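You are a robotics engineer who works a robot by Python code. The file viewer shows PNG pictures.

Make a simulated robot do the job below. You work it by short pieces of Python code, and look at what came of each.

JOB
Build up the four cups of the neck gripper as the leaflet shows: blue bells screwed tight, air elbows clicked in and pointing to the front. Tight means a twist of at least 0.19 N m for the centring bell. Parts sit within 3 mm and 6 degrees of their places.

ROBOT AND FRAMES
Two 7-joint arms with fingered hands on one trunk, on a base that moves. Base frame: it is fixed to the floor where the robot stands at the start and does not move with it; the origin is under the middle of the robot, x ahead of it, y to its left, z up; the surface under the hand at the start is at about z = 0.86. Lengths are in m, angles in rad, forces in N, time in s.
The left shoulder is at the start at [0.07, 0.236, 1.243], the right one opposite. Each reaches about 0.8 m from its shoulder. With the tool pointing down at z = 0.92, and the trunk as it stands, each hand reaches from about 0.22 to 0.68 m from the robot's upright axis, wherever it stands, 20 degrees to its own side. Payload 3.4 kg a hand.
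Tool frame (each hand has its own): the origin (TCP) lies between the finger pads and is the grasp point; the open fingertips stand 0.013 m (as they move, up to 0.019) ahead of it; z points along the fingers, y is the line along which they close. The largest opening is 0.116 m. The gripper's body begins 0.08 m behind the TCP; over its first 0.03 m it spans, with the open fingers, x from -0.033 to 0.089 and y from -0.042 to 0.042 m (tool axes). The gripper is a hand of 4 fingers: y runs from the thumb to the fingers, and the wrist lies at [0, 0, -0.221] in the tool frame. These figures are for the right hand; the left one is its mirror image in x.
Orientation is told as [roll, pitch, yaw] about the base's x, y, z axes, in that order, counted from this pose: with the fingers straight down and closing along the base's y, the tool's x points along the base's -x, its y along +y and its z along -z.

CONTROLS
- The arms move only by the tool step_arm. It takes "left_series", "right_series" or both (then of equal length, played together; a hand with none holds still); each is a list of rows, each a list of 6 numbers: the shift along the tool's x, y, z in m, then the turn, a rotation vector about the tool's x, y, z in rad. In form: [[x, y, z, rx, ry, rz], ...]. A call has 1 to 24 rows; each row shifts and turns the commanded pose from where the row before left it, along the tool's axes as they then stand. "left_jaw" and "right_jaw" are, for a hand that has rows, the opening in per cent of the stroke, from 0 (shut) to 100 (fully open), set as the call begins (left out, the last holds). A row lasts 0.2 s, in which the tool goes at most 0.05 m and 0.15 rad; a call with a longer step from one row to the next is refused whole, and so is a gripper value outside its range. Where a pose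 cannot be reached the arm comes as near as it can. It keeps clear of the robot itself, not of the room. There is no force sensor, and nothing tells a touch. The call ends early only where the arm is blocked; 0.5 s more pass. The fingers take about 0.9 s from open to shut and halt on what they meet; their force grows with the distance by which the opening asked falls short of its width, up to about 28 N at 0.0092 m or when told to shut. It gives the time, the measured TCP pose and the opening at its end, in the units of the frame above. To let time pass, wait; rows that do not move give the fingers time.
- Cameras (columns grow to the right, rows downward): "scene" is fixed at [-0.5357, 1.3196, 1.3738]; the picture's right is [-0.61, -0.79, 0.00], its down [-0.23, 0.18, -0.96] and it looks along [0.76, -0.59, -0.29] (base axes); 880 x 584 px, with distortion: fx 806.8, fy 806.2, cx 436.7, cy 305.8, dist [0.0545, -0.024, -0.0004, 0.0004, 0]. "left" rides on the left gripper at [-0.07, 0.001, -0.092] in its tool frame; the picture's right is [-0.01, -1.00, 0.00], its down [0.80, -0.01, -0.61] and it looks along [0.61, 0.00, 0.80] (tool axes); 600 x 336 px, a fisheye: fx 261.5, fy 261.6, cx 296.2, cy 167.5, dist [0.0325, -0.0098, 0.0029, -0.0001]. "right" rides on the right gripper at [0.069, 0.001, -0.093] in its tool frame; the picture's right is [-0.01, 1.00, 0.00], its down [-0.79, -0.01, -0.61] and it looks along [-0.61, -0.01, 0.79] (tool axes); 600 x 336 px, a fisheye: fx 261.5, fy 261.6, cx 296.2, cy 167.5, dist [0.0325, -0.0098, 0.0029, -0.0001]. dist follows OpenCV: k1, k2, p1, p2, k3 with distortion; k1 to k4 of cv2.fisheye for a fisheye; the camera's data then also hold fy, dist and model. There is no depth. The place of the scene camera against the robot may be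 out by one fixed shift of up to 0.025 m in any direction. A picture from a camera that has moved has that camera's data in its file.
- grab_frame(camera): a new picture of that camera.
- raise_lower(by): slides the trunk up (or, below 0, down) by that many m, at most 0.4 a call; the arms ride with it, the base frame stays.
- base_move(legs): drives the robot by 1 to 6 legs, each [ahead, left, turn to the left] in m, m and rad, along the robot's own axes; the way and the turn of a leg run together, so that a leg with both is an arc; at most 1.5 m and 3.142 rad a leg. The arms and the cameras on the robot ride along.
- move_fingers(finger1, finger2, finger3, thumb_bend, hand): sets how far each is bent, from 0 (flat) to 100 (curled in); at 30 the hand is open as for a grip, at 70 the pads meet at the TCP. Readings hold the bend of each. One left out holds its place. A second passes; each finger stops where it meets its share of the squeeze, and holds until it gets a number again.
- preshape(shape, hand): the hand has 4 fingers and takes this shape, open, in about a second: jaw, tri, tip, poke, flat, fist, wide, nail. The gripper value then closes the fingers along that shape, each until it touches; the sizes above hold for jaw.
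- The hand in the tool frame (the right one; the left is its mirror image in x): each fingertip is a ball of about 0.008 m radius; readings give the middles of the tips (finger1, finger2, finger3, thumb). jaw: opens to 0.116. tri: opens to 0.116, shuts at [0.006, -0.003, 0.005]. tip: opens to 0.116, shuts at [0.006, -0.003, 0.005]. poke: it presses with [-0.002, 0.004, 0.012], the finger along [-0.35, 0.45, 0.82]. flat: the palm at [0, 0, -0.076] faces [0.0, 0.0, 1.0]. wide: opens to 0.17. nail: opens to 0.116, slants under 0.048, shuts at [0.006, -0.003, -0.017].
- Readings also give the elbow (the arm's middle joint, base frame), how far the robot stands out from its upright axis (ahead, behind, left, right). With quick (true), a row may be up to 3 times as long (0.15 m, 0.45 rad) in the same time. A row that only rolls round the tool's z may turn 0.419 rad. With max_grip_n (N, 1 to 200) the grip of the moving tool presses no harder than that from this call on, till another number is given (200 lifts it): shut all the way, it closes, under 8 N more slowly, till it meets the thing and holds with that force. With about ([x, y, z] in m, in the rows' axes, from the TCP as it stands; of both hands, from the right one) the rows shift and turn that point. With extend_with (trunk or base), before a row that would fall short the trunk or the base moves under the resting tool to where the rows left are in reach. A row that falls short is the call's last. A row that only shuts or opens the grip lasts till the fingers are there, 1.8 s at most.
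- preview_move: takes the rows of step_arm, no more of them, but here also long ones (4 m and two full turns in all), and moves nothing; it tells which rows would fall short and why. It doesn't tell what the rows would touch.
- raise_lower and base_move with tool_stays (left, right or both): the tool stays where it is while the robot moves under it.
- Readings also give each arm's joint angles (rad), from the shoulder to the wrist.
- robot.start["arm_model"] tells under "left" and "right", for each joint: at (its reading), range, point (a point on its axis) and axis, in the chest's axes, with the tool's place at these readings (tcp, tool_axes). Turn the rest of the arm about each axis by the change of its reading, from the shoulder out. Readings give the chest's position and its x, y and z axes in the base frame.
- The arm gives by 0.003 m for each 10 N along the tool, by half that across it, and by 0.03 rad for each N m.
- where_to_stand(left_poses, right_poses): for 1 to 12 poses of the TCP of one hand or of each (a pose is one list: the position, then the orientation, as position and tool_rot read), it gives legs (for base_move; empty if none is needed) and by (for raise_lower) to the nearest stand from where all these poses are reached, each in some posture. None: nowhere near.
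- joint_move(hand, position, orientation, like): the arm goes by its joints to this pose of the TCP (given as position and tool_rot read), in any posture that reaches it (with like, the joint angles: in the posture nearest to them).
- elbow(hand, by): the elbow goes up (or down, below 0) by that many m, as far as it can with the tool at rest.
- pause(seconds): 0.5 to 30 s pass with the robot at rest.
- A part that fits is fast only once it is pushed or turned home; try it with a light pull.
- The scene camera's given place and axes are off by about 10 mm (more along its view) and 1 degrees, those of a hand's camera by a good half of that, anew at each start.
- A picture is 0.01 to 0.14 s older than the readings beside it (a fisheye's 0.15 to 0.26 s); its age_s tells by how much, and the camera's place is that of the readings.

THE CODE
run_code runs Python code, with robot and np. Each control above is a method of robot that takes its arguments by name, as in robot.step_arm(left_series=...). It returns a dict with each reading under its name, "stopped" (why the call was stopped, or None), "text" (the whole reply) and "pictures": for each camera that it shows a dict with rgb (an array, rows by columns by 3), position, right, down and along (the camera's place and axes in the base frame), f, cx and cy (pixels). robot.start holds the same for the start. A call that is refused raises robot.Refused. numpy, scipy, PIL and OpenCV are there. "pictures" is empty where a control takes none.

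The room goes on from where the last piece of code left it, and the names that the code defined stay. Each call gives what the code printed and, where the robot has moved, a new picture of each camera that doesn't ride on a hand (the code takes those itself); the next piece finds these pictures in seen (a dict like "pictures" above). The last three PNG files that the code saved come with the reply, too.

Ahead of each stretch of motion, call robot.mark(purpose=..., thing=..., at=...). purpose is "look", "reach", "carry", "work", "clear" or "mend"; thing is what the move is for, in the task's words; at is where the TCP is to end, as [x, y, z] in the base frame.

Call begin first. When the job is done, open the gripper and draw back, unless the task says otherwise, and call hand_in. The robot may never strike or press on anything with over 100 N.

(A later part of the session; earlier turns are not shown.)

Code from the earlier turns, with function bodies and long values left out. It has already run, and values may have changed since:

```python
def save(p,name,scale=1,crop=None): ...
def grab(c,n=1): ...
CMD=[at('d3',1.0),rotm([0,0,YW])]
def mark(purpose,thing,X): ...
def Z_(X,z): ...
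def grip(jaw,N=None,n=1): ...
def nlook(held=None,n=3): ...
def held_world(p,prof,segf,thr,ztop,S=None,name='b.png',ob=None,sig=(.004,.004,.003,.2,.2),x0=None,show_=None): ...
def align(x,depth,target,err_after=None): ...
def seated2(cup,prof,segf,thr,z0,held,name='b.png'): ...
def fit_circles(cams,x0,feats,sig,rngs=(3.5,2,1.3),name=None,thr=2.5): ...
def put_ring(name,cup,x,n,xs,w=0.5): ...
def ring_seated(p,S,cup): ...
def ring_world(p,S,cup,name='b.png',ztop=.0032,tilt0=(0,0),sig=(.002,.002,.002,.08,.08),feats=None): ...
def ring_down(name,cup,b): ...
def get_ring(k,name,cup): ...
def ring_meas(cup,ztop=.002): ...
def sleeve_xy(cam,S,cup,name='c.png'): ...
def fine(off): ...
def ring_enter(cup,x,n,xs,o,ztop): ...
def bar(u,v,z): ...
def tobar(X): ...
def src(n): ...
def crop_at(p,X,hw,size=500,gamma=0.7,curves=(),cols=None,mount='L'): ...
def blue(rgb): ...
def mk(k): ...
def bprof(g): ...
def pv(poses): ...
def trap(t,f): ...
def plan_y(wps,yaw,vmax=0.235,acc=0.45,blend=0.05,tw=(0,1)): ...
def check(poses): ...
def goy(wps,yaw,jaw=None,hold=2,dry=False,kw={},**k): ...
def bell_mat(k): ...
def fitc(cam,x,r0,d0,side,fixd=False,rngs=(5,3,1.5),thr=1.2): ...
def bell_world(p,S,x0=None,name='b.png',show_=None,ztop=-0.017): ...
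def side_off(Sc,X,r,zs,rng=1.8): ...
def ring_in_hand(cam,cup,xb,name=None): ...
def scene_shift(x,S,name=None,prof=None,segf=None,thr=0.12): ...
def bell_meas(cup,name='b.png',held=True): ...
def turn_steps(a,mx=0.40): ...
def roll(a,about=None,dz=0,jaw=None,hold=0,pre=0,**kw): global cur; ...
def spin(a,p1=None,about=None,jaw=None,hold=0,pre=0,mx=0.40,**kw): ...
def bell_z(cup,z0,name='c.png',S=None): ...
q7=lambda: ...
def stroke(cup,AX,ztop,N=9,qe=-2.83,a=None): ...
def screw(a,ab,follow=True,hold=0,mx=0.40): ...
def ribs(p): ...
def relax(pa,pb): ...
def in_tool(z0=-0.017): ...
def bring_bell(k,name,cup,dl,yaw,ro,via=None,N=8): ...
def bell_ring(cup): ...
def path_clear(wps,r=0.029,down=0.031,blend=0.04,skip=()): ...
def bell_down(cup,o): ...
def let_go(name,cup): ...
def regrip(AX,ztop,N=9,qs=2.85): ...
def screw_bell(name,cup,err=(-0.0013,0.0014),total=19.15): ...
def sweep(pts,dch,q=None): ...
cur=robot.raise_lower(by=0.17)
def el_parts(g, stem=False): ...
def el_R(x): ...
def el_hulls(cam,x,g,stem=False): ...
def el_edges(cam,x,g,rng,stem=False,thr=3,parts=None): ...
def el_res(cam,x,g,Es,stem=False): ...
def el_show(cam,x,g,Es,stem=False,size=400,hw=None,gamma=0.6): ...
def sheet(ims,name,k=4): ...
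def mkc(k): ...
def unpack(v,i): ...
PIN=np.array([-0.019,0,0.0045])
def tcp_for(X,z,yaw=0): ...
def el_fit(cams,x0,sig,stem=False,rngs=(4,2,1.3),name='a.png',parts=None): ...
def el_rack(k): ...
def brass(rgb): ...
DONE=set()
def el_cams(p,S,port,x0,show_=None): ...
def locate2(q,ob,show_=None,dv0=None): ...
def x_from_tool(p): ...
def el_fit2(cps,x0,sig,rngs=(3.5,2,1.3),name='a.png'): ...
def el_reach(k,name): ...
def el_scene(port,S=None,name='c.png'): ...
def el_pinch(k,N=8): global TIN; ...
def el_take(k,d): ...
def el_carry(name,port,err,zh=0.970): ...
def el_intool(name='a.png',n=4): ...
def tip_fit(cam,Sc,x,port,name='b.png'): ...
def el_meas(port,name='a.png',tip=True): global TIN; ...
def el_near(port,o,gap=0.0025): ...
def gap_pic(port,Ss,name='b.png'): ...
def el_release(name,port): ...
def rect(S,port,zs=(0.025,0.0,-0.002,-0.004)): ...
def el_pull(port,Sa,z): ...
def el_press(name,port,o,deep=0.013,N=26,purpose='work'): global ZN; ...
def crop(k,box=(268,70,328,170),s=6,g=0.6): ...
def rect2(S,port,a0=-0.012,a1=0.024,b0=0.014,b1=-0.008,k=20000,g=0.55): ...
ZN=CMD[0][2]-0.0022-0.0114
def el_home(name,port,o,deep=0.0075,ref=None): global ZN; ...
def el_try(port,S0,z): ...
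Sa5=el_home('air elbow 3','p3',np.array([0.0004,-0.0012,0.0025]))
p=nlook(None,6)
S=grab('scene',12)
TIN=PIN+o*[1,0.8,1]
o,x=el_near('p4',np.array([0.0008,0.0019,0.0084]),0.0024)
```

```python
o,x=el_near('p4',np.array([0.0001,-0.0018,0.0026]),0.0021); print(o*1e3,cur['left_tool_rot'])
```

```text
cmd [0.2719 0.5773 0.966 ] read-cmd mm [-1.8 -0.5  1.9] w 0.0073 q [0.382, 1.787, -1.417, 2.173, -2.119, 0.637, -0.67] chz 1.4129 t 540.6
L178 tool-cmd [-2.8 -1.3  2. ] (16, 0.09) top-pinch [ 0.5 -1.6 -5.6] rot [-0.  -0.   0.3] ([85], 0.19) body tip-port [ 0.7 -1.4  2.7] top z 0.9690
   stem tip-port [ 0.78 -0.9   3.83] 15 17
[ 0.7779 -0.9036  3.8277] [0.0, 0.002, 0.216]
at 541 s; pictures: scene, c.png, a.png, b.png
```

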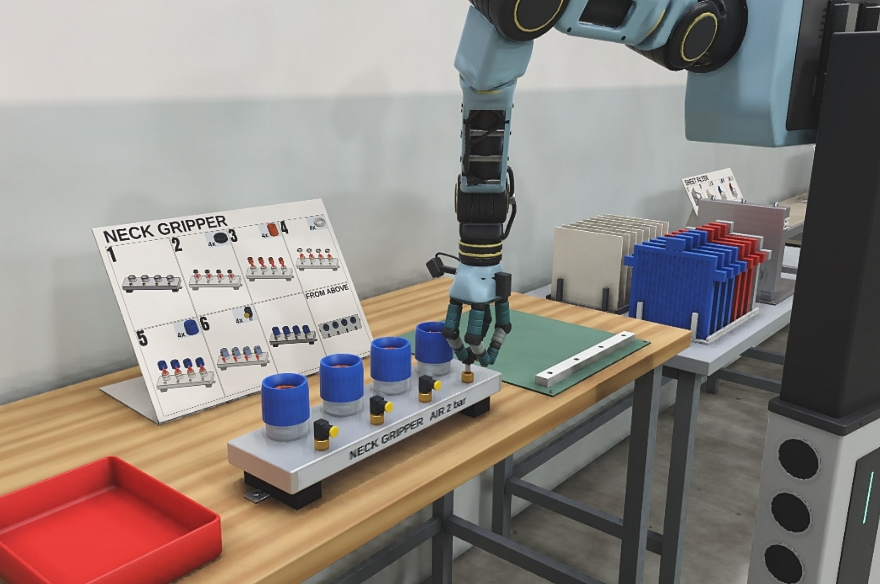

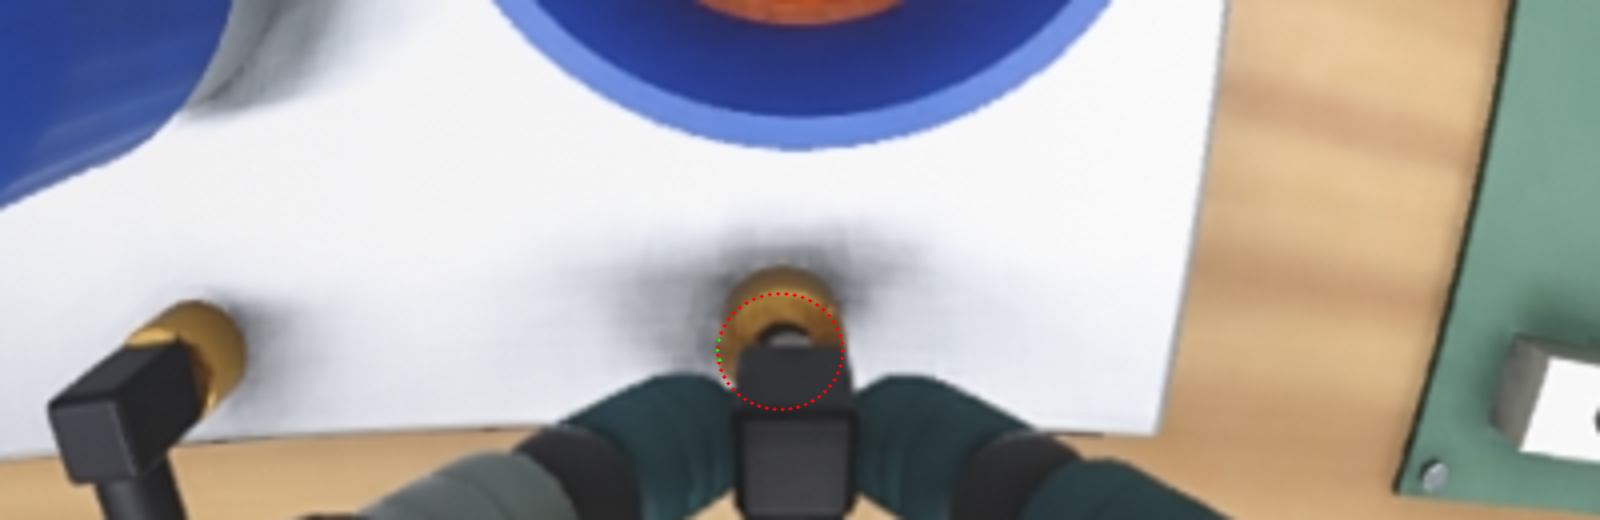

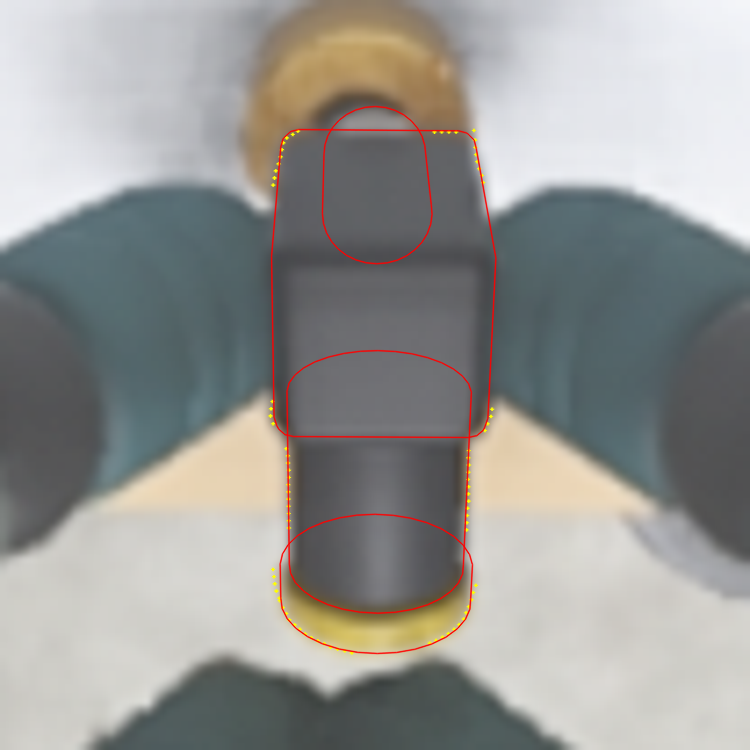

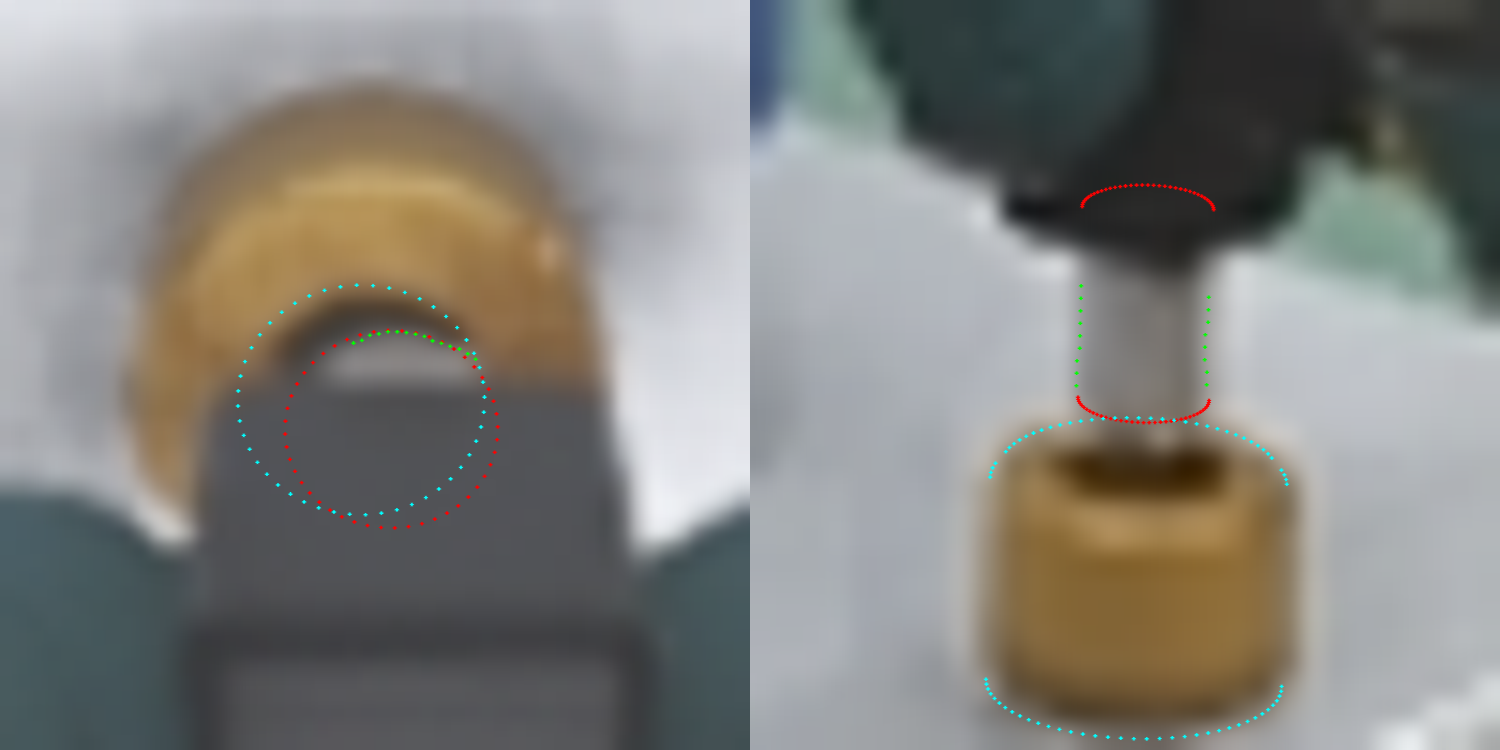

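```python
Sa6=el_home('air elbow 4','p4',np.array([0.0005,-0.0008,0.0025]),deep=0.008,ref=(Sa5,'p3')); print(ZN)
```

```text
cmd [0.2714 0.5781 0.9581] read-cmd mm [-2.8  0.   0.3] w 0.0074 q [0.375, 1.763, -1.426, 2.147, -2.14, 0.627, -0.66] chz 1.4129 t 542.0
cmd [0.2714 0.5781 0.9441] read-cmd mm [-3.8 -0.9  7.8] w 0.008 q [0.368, 1.733, -1.436, 2.122, -2.183, 0.613, -0.627] chz 1.4126 t 543.6
[[-0.0188, 0.0109, 0.0038], [0.0191, 0.0071, 0.0039], [0.0189, -0.0031, 0.0039], [-0.0198, -0.0128, 0.0027]] [0.003, -0.01, 0.216] [0.2676, 0.5772, 0.9519]
0.9521000000000002
at 544 s; pictures: scene, a.png, b.png
```

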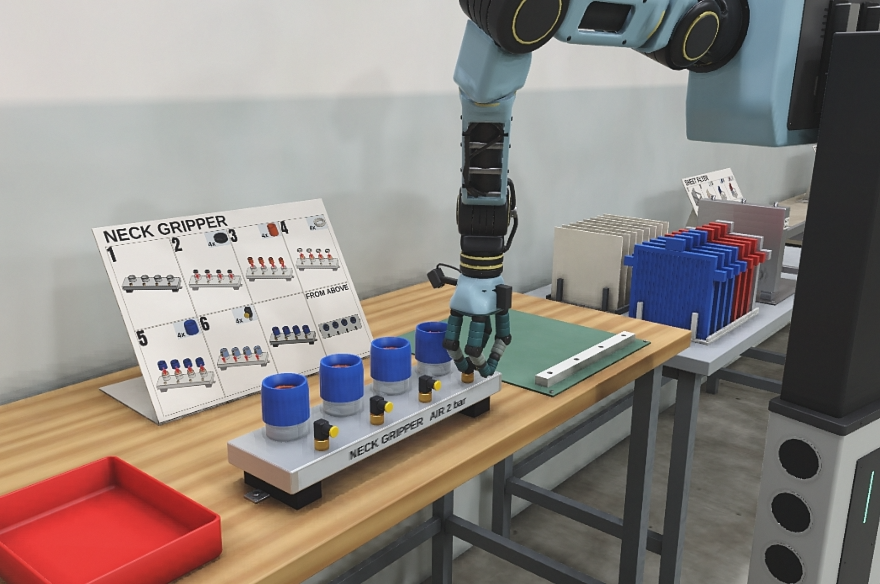

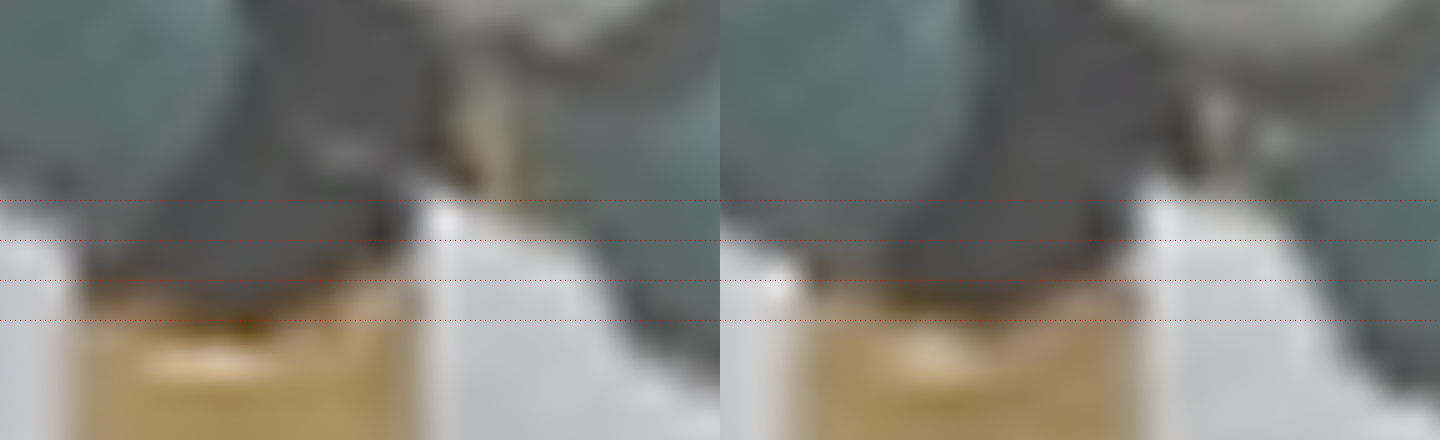

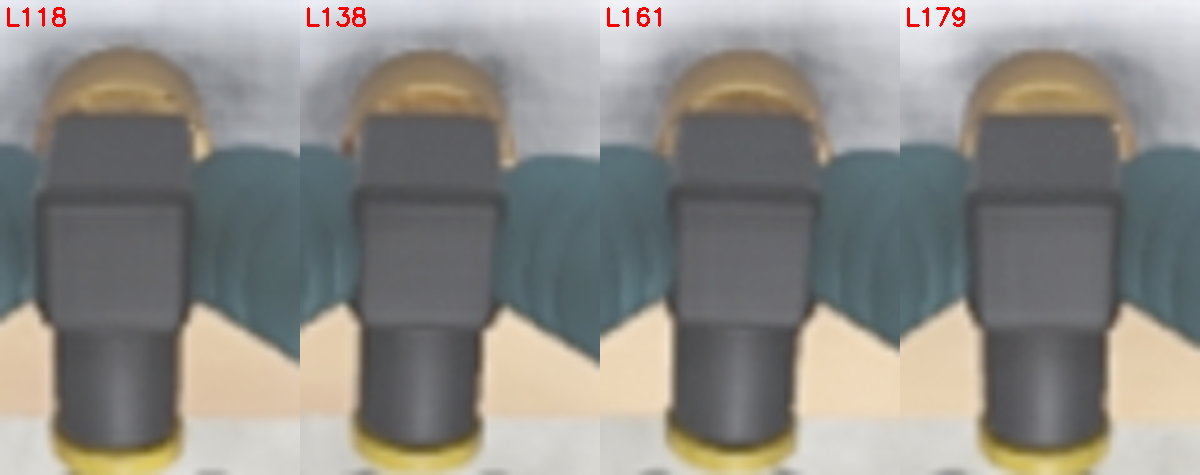

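```python
Sb6=el_try('p4',Sa6,0.9545)
```

```text
cmd [0.2714 0.5781 0.9545] read-cmd mm [-3.8 -0.2 -1.6] w 0.008 q [0.368, 1.745, -1.428, 2.135, -2.152, 0.625, -0.651] chz 1.4121 t 544.9
[-0.001, 0.006, 0.211] [0.2676, 0.5779, 0.9529]
at 545 s; pictures: scene, a.png, b.png
```

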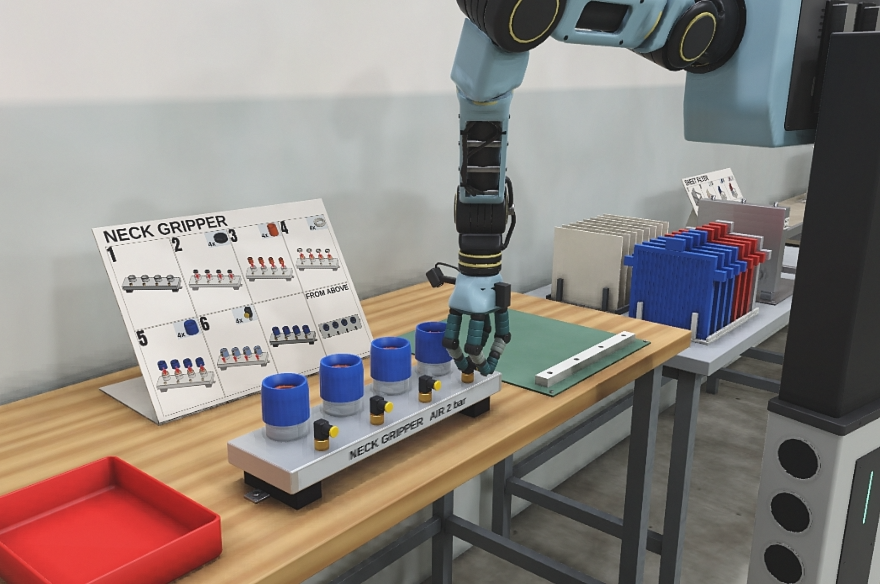

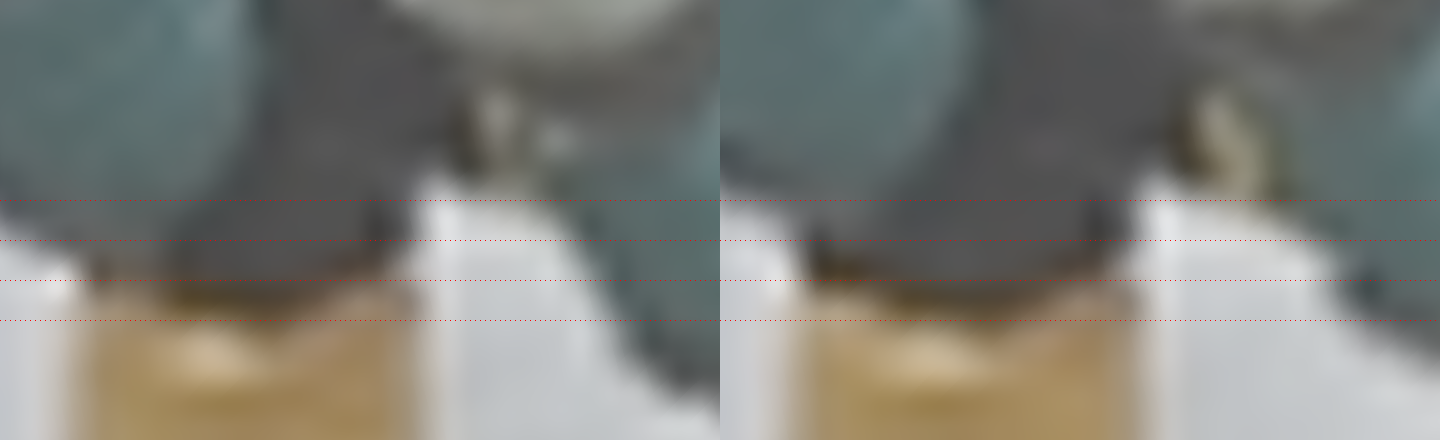

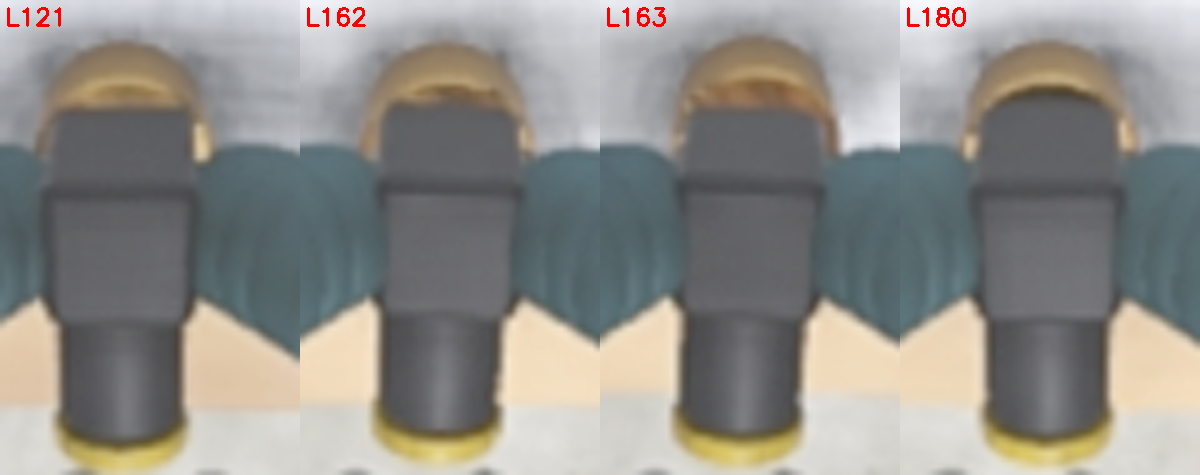

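```python
T=np.array([0.215,0.545,1.075])
mark('clear','air elbow 4',T); grip(25); DONE.add('p4'); print(cur['left_position'])
goy([Z_(CMD[0],1.0),T],0,jaw=100,acc=0.3,blend=0.03,hold=2)
S=grab('scene',20)
for k in ['p1','p2','p3','p4']: el_scene(k,S)
sheet([rect(S,k) for k in ['p1','p2','p3','p4']],'b.png',4)
p=nlook(None,6); save(p,'a.png',2.5)
```

```text
cmd [0.2714 0.5781 0.9545] read-cmd mm [-5.   0.4  1.8] w 0.0297 q [0.368, 1.754, -1.428, 2.14, -2.149, 0.621, -0.651] chz 1.4125 t 546.2
  tips [[-0.019, 0.0225, 0.0048], [0.0192, 0.0223, 0.0052], [0.0196, -0.0225, 0.0054], [-0.0186, -0.0219, 0.0033]] [60.0, 60.0, 60.0, 59.0]
[0.2664, 0.5785, 0.9563]
left hand would fall short: row 5, 6, 7 (row 5: joint 4 at its end (1 is at the shoulder); short by 0.008 m and 0.0 rad; the last pose is in reach with the trunk moved by -0.3 m; with extend_with the robot looks for a place from which the rows are in reach)
left fingertips at the last pose, as now bent (base frame): [[0.225, 0.571, 1.072], [0.188, 0.562, 1.072], [0.198, 0.519, 1.072], [0.235, 0.527, 1.073]]
Traceback (most recent call last):
  File "code196", line 3, in <module>
    goy([Z_(CMD[0],1.0),T],0,jaw=100,acc=0.3,blend=0.03,hold=2)
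    ~~~^^^^^^^^^^^^^^^^^^^^^^^^^^^^^^^^^^^^^^^^^^^^^^^^^^^^^^^^
  File "code89", line 21, in goy
    rows,poses=settle(plan_y(wps,yaw,**k),hold); check(poses); print('  rows',len(rows))
                                                 ~~~~~^^^^^^^
  File "code89", line 19, in check
    if 'every row is in reach' not in t: print(t); raise RuntimeError('reach')
                                                   ^^^^^^^^^^^^^^^^^^^^^^^^^^^
RuntimeError: reach
at 546 s; pictures: scene
```

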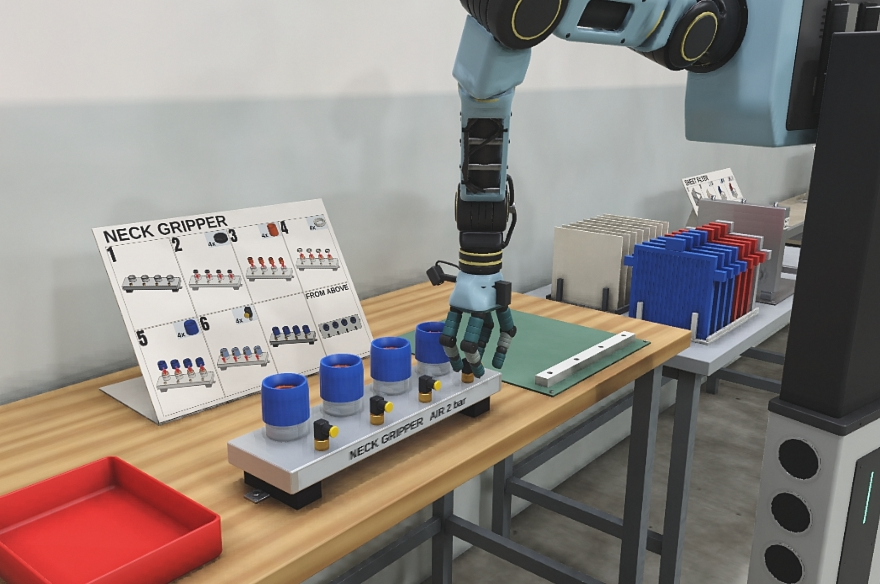

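```python
p=nlook(None,6); Sc6=grab('scene',12); sheet([rect2(Sb6,'p4'),rect2(Sc6,'p4')],'a.png',2); sheet([crop(k,(268,60,328,155),5) for k in ['L122','L167','L172','L168',p['name']]],'b.png',5)
for T in [(0.26,0.58,1.09),(0.25,0.60,1.10),(0.27,0.60,1.11),(0.24,0.59,1.08),(0.29,0.58,1.12)]:
    try: goy([Z_(CMD[0],1.01),np.array(T)],0,acc=0.3,blend=0.03,hold=2,dry=True); print(T,'ok')
    except RuntimeError: print(T,'no')
```

```text
rows 9
(0.26, 0.58, 1.09) ok
  rows 10
(0.25, 0.6, 1.1) ok
  rows 10
(0.27, 0.6, 1.11) ok
  rows 9
(0.24, 0.59, 1.08) ok
  rows 10
(0.29, 0.58, 1.12) ok
at 546 s; pictures: scene, a.png, b.png
```

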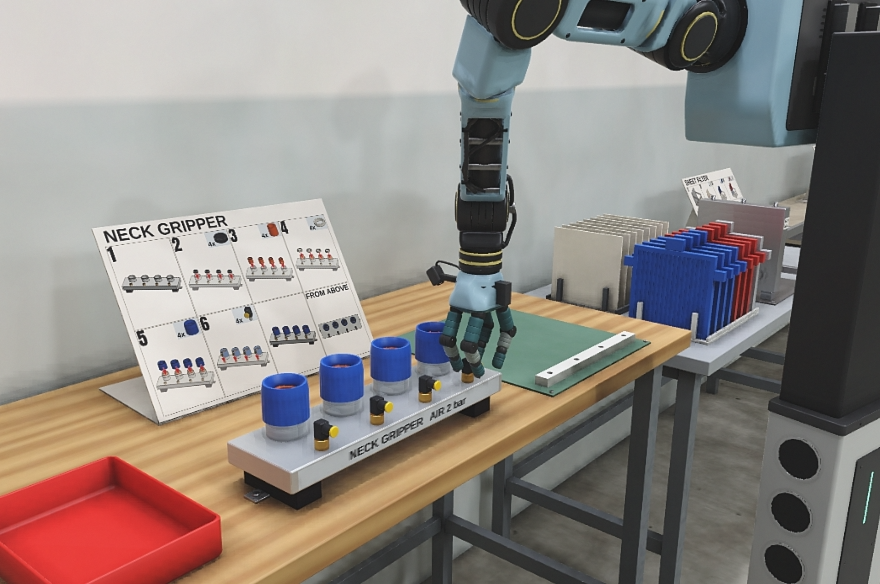

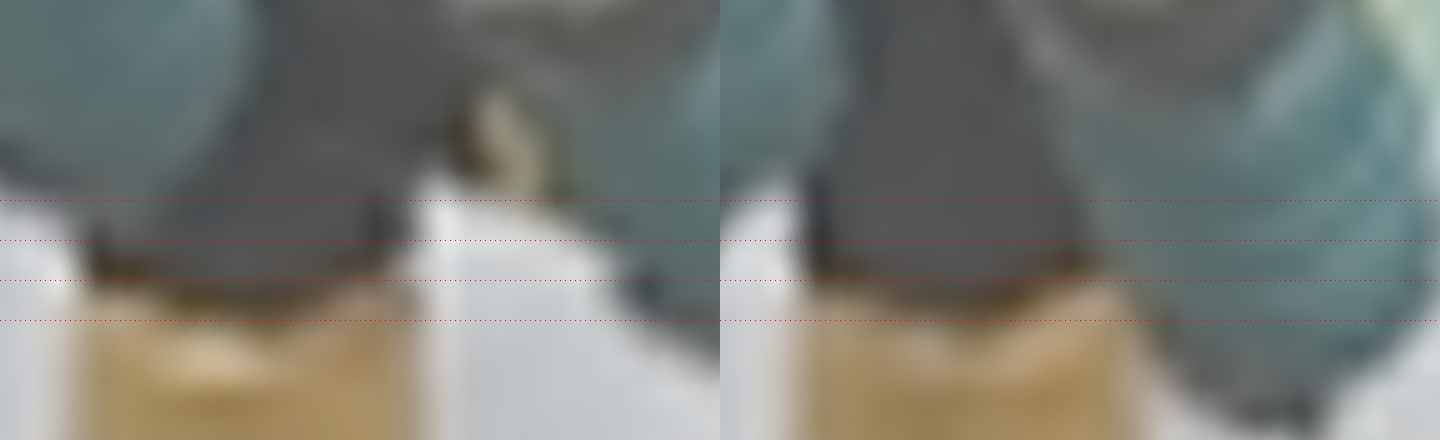

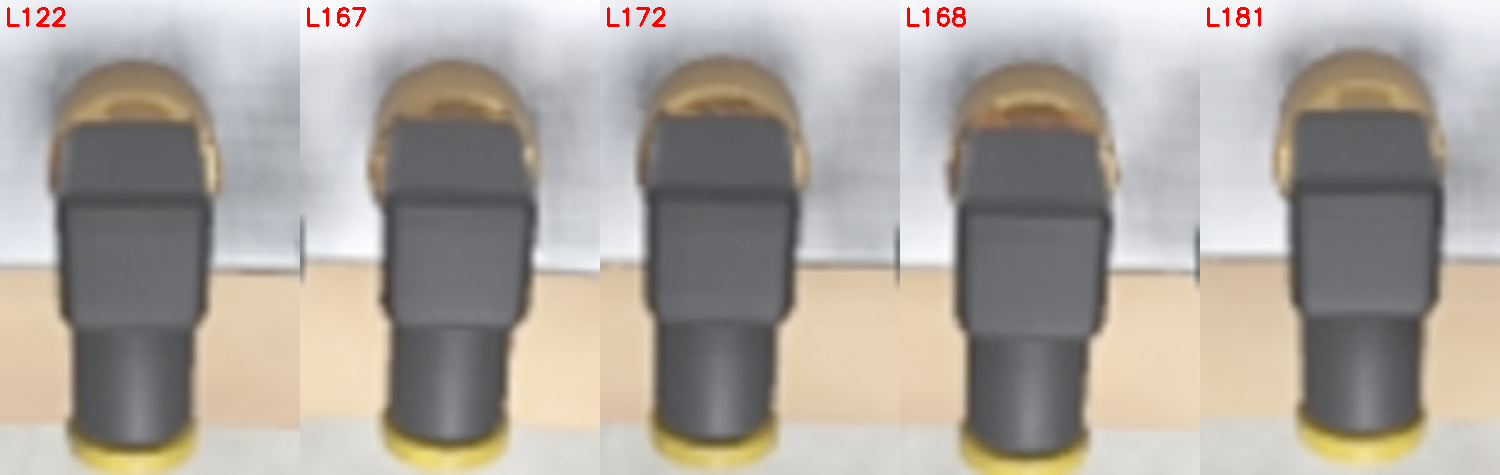

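```python
T=np.array([0.255,0.60,1.10])
mark('clear','air elbow 4',T)
goy([Z_(CMD[0],1.01),T],0,jaw=100,acc=0.3,blend=0.03,hold=2)
S=grab('scene',20)
for k in ['p1','p2','p3','p4']: el_scene(k,S)
for c in ['c1','c2','c3','c4']: print(c,bell_z(c,0.989))
sheet([rect(S,k) for k in ['p1','p2','p3','p4']],'b.png',4)
p=nlook(None,6); save(p,'a.png',2.5); save(S,'c.png',4,(215,300,520,510))
```

```text
rows 10
cmd [0.255 0.6   1.1  ] read-cmd mm [-3.7 -2.1  2.9] w 0.1155 q [0.51, 2.309, -1.318, 2.435, -1.573, 0.684, -1.138] chz 1.4126 t 548.3
   scene p1 top-port [ 0.1  0.2 21.7] rot [ 0.3  0.5 -0.8] ([81], 0.09)
   scene p2 top-port [ 0.1  0.1 21.6] rot [ 0.2  0.7 -3. ] ([82], 0.08)
   scene p3 top-port [-0.1 -0.1 21.6] rot [-0.1  0.5 -0.9] ([75], 0.07)
   scene p4 top-port [-0.1 -0.1 21.5] rot [-0.2  0.9 -1.6] ([77], 0.1)
   scene: top z 0.9887 side -0.0 170
c1 0.988734508815839
   scene: top z 0.9886 side 0.0 157
c2 0.9885914525459047
   scene: top z 0.9885 side 0.0 147
c3 0.9885436891851149
   scene: top z 0.9884 side 0.2 137
c4 0.9883870232897375
at 548 s; pictures: scene, a.png, c.png
```

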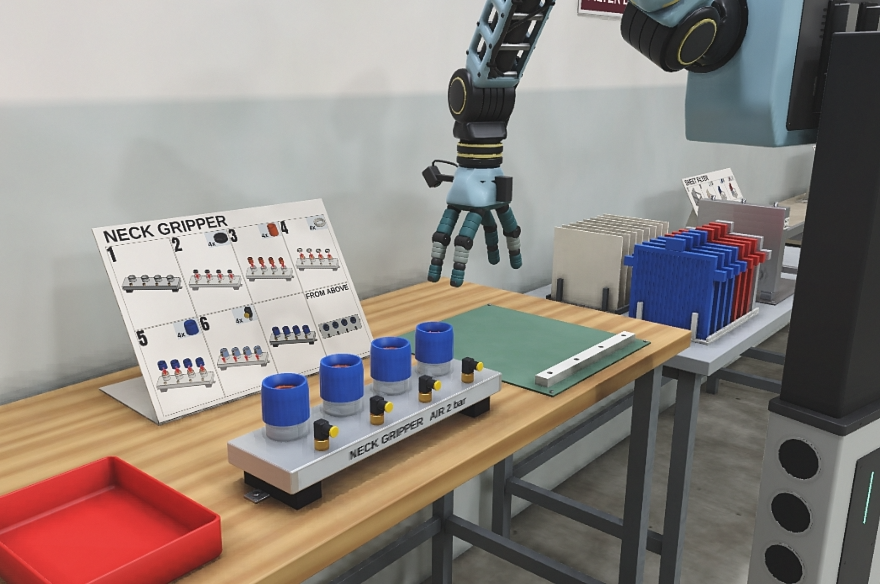

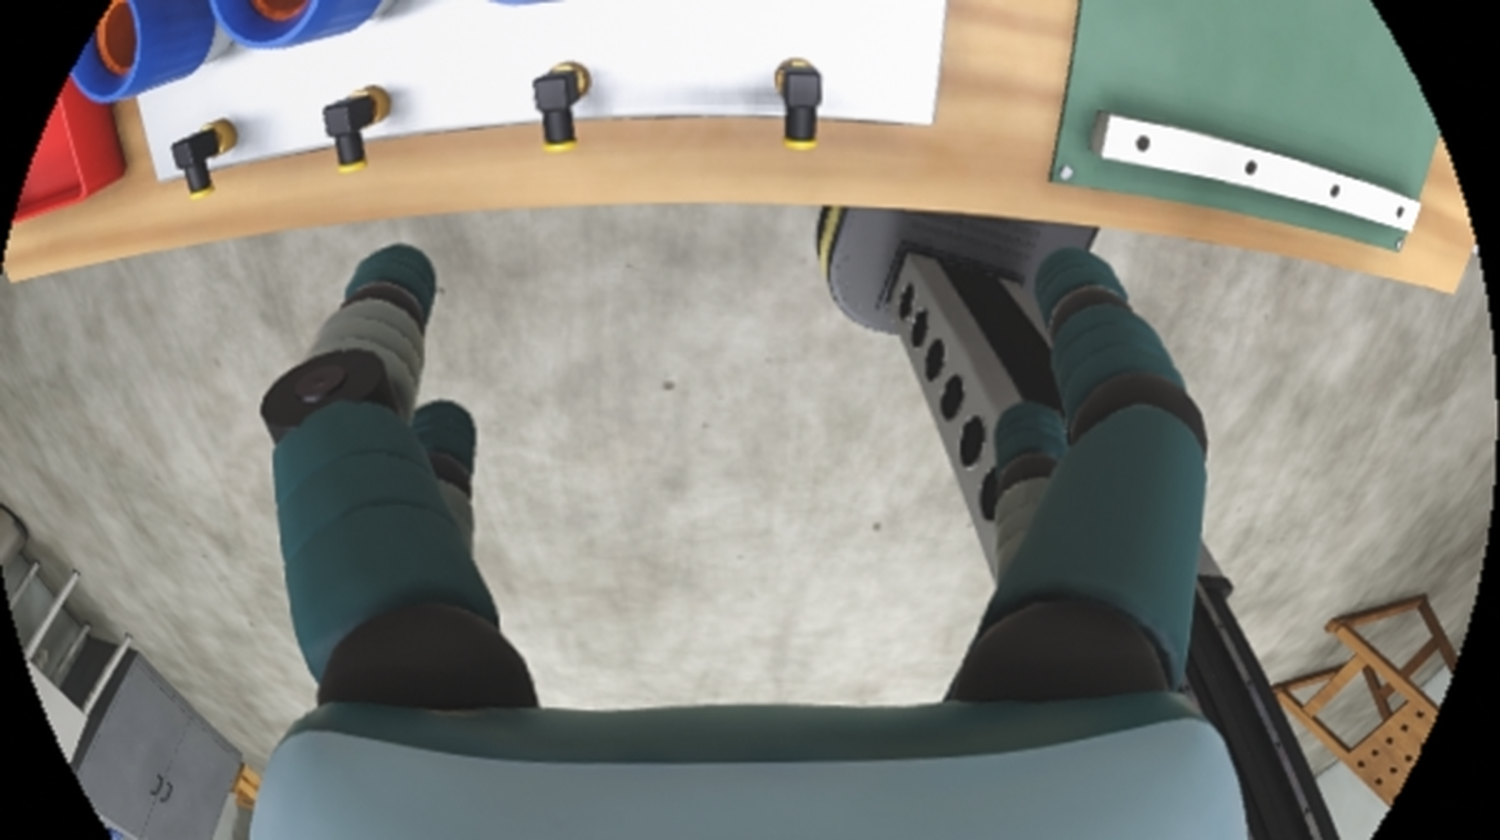

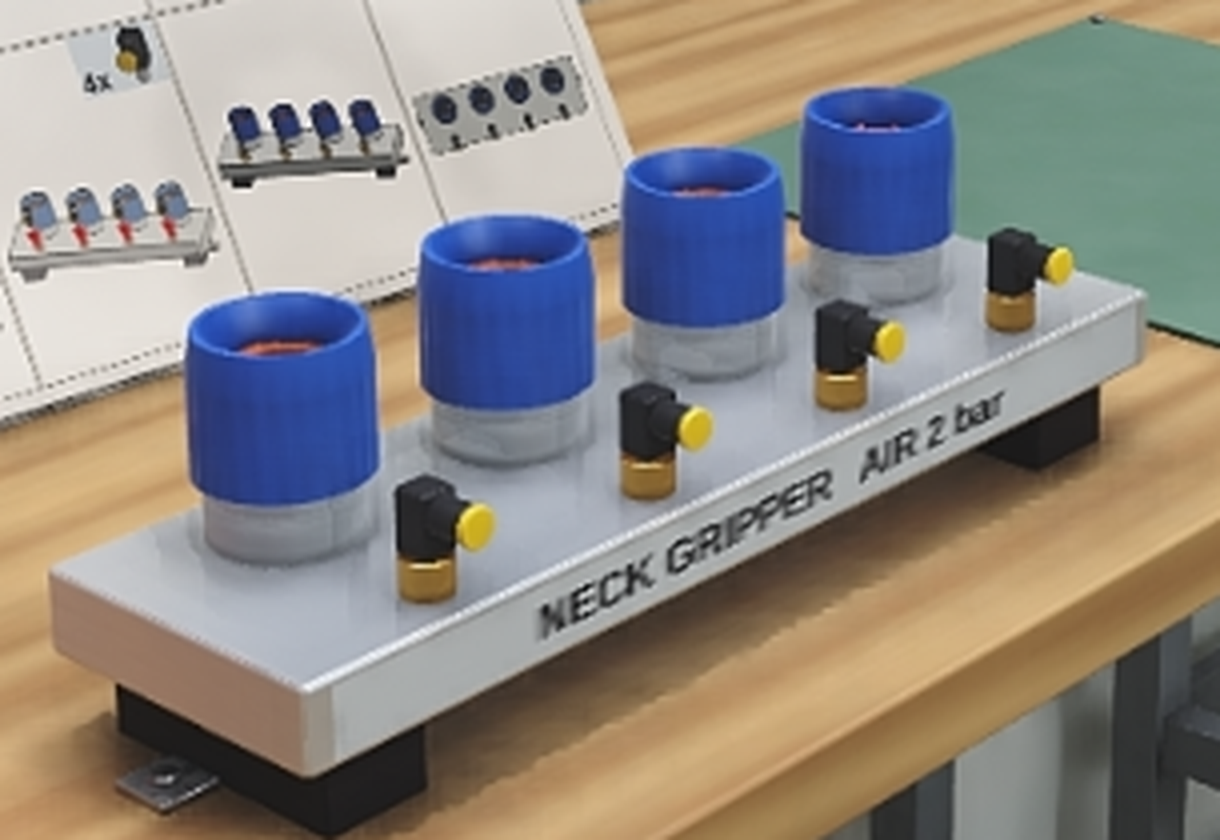

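```python
S=grab('scene',40); save(S,'a.png',6,(95,195,375,320)); save(S,'b.png',4,(400,280,700,410))
print(cur['left_grip_width'],cur['right_grip_width'],cur['right_position'])
```

```text
0.1155 0.1159 [0.3601, -0.1722, 1.2893]
at 548 s; pictures: a.png, b.png
```

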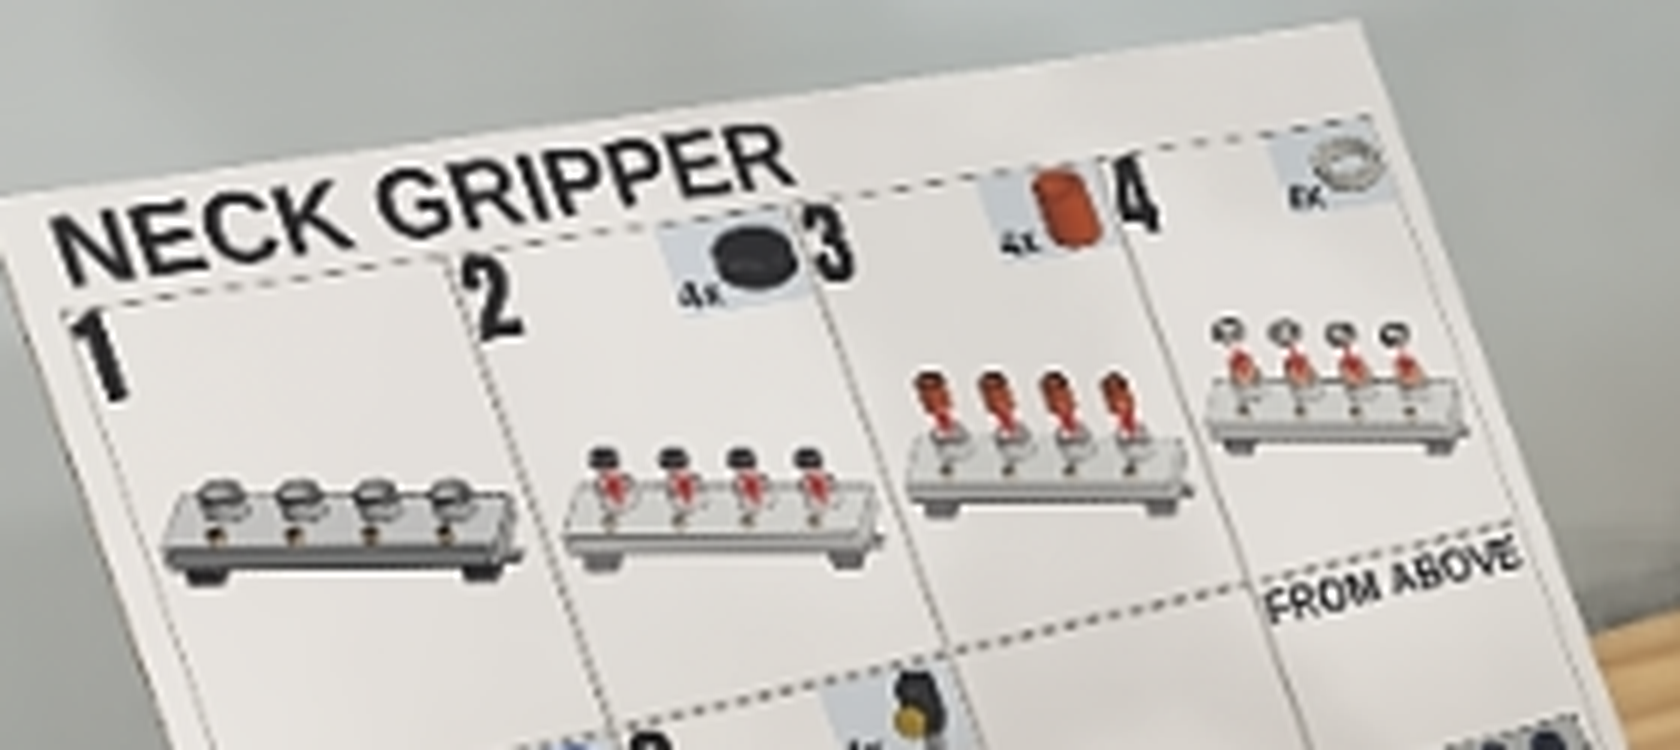

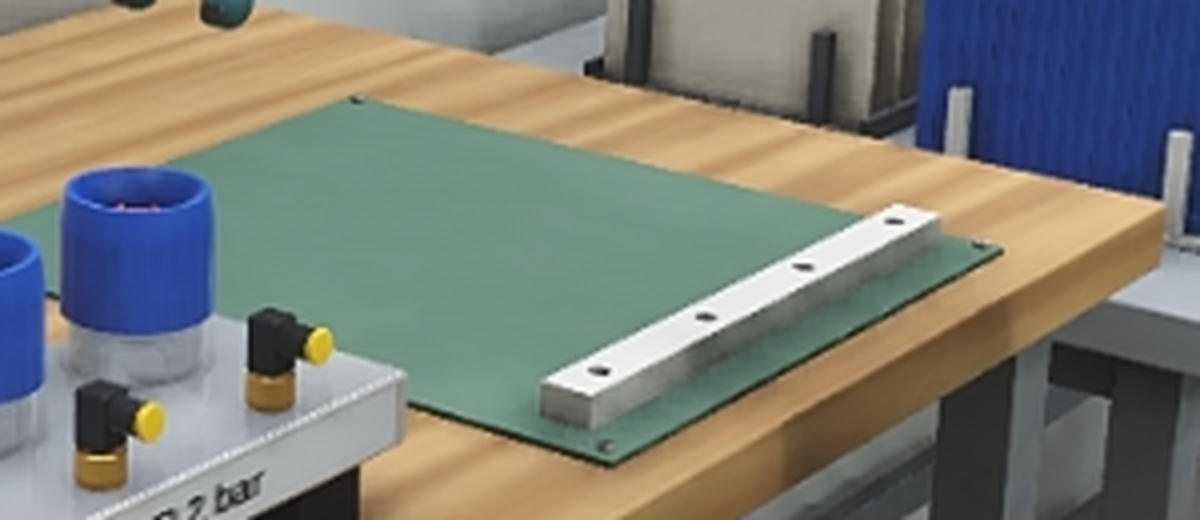

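Request:
hand_in()

```text
Handed in.
```

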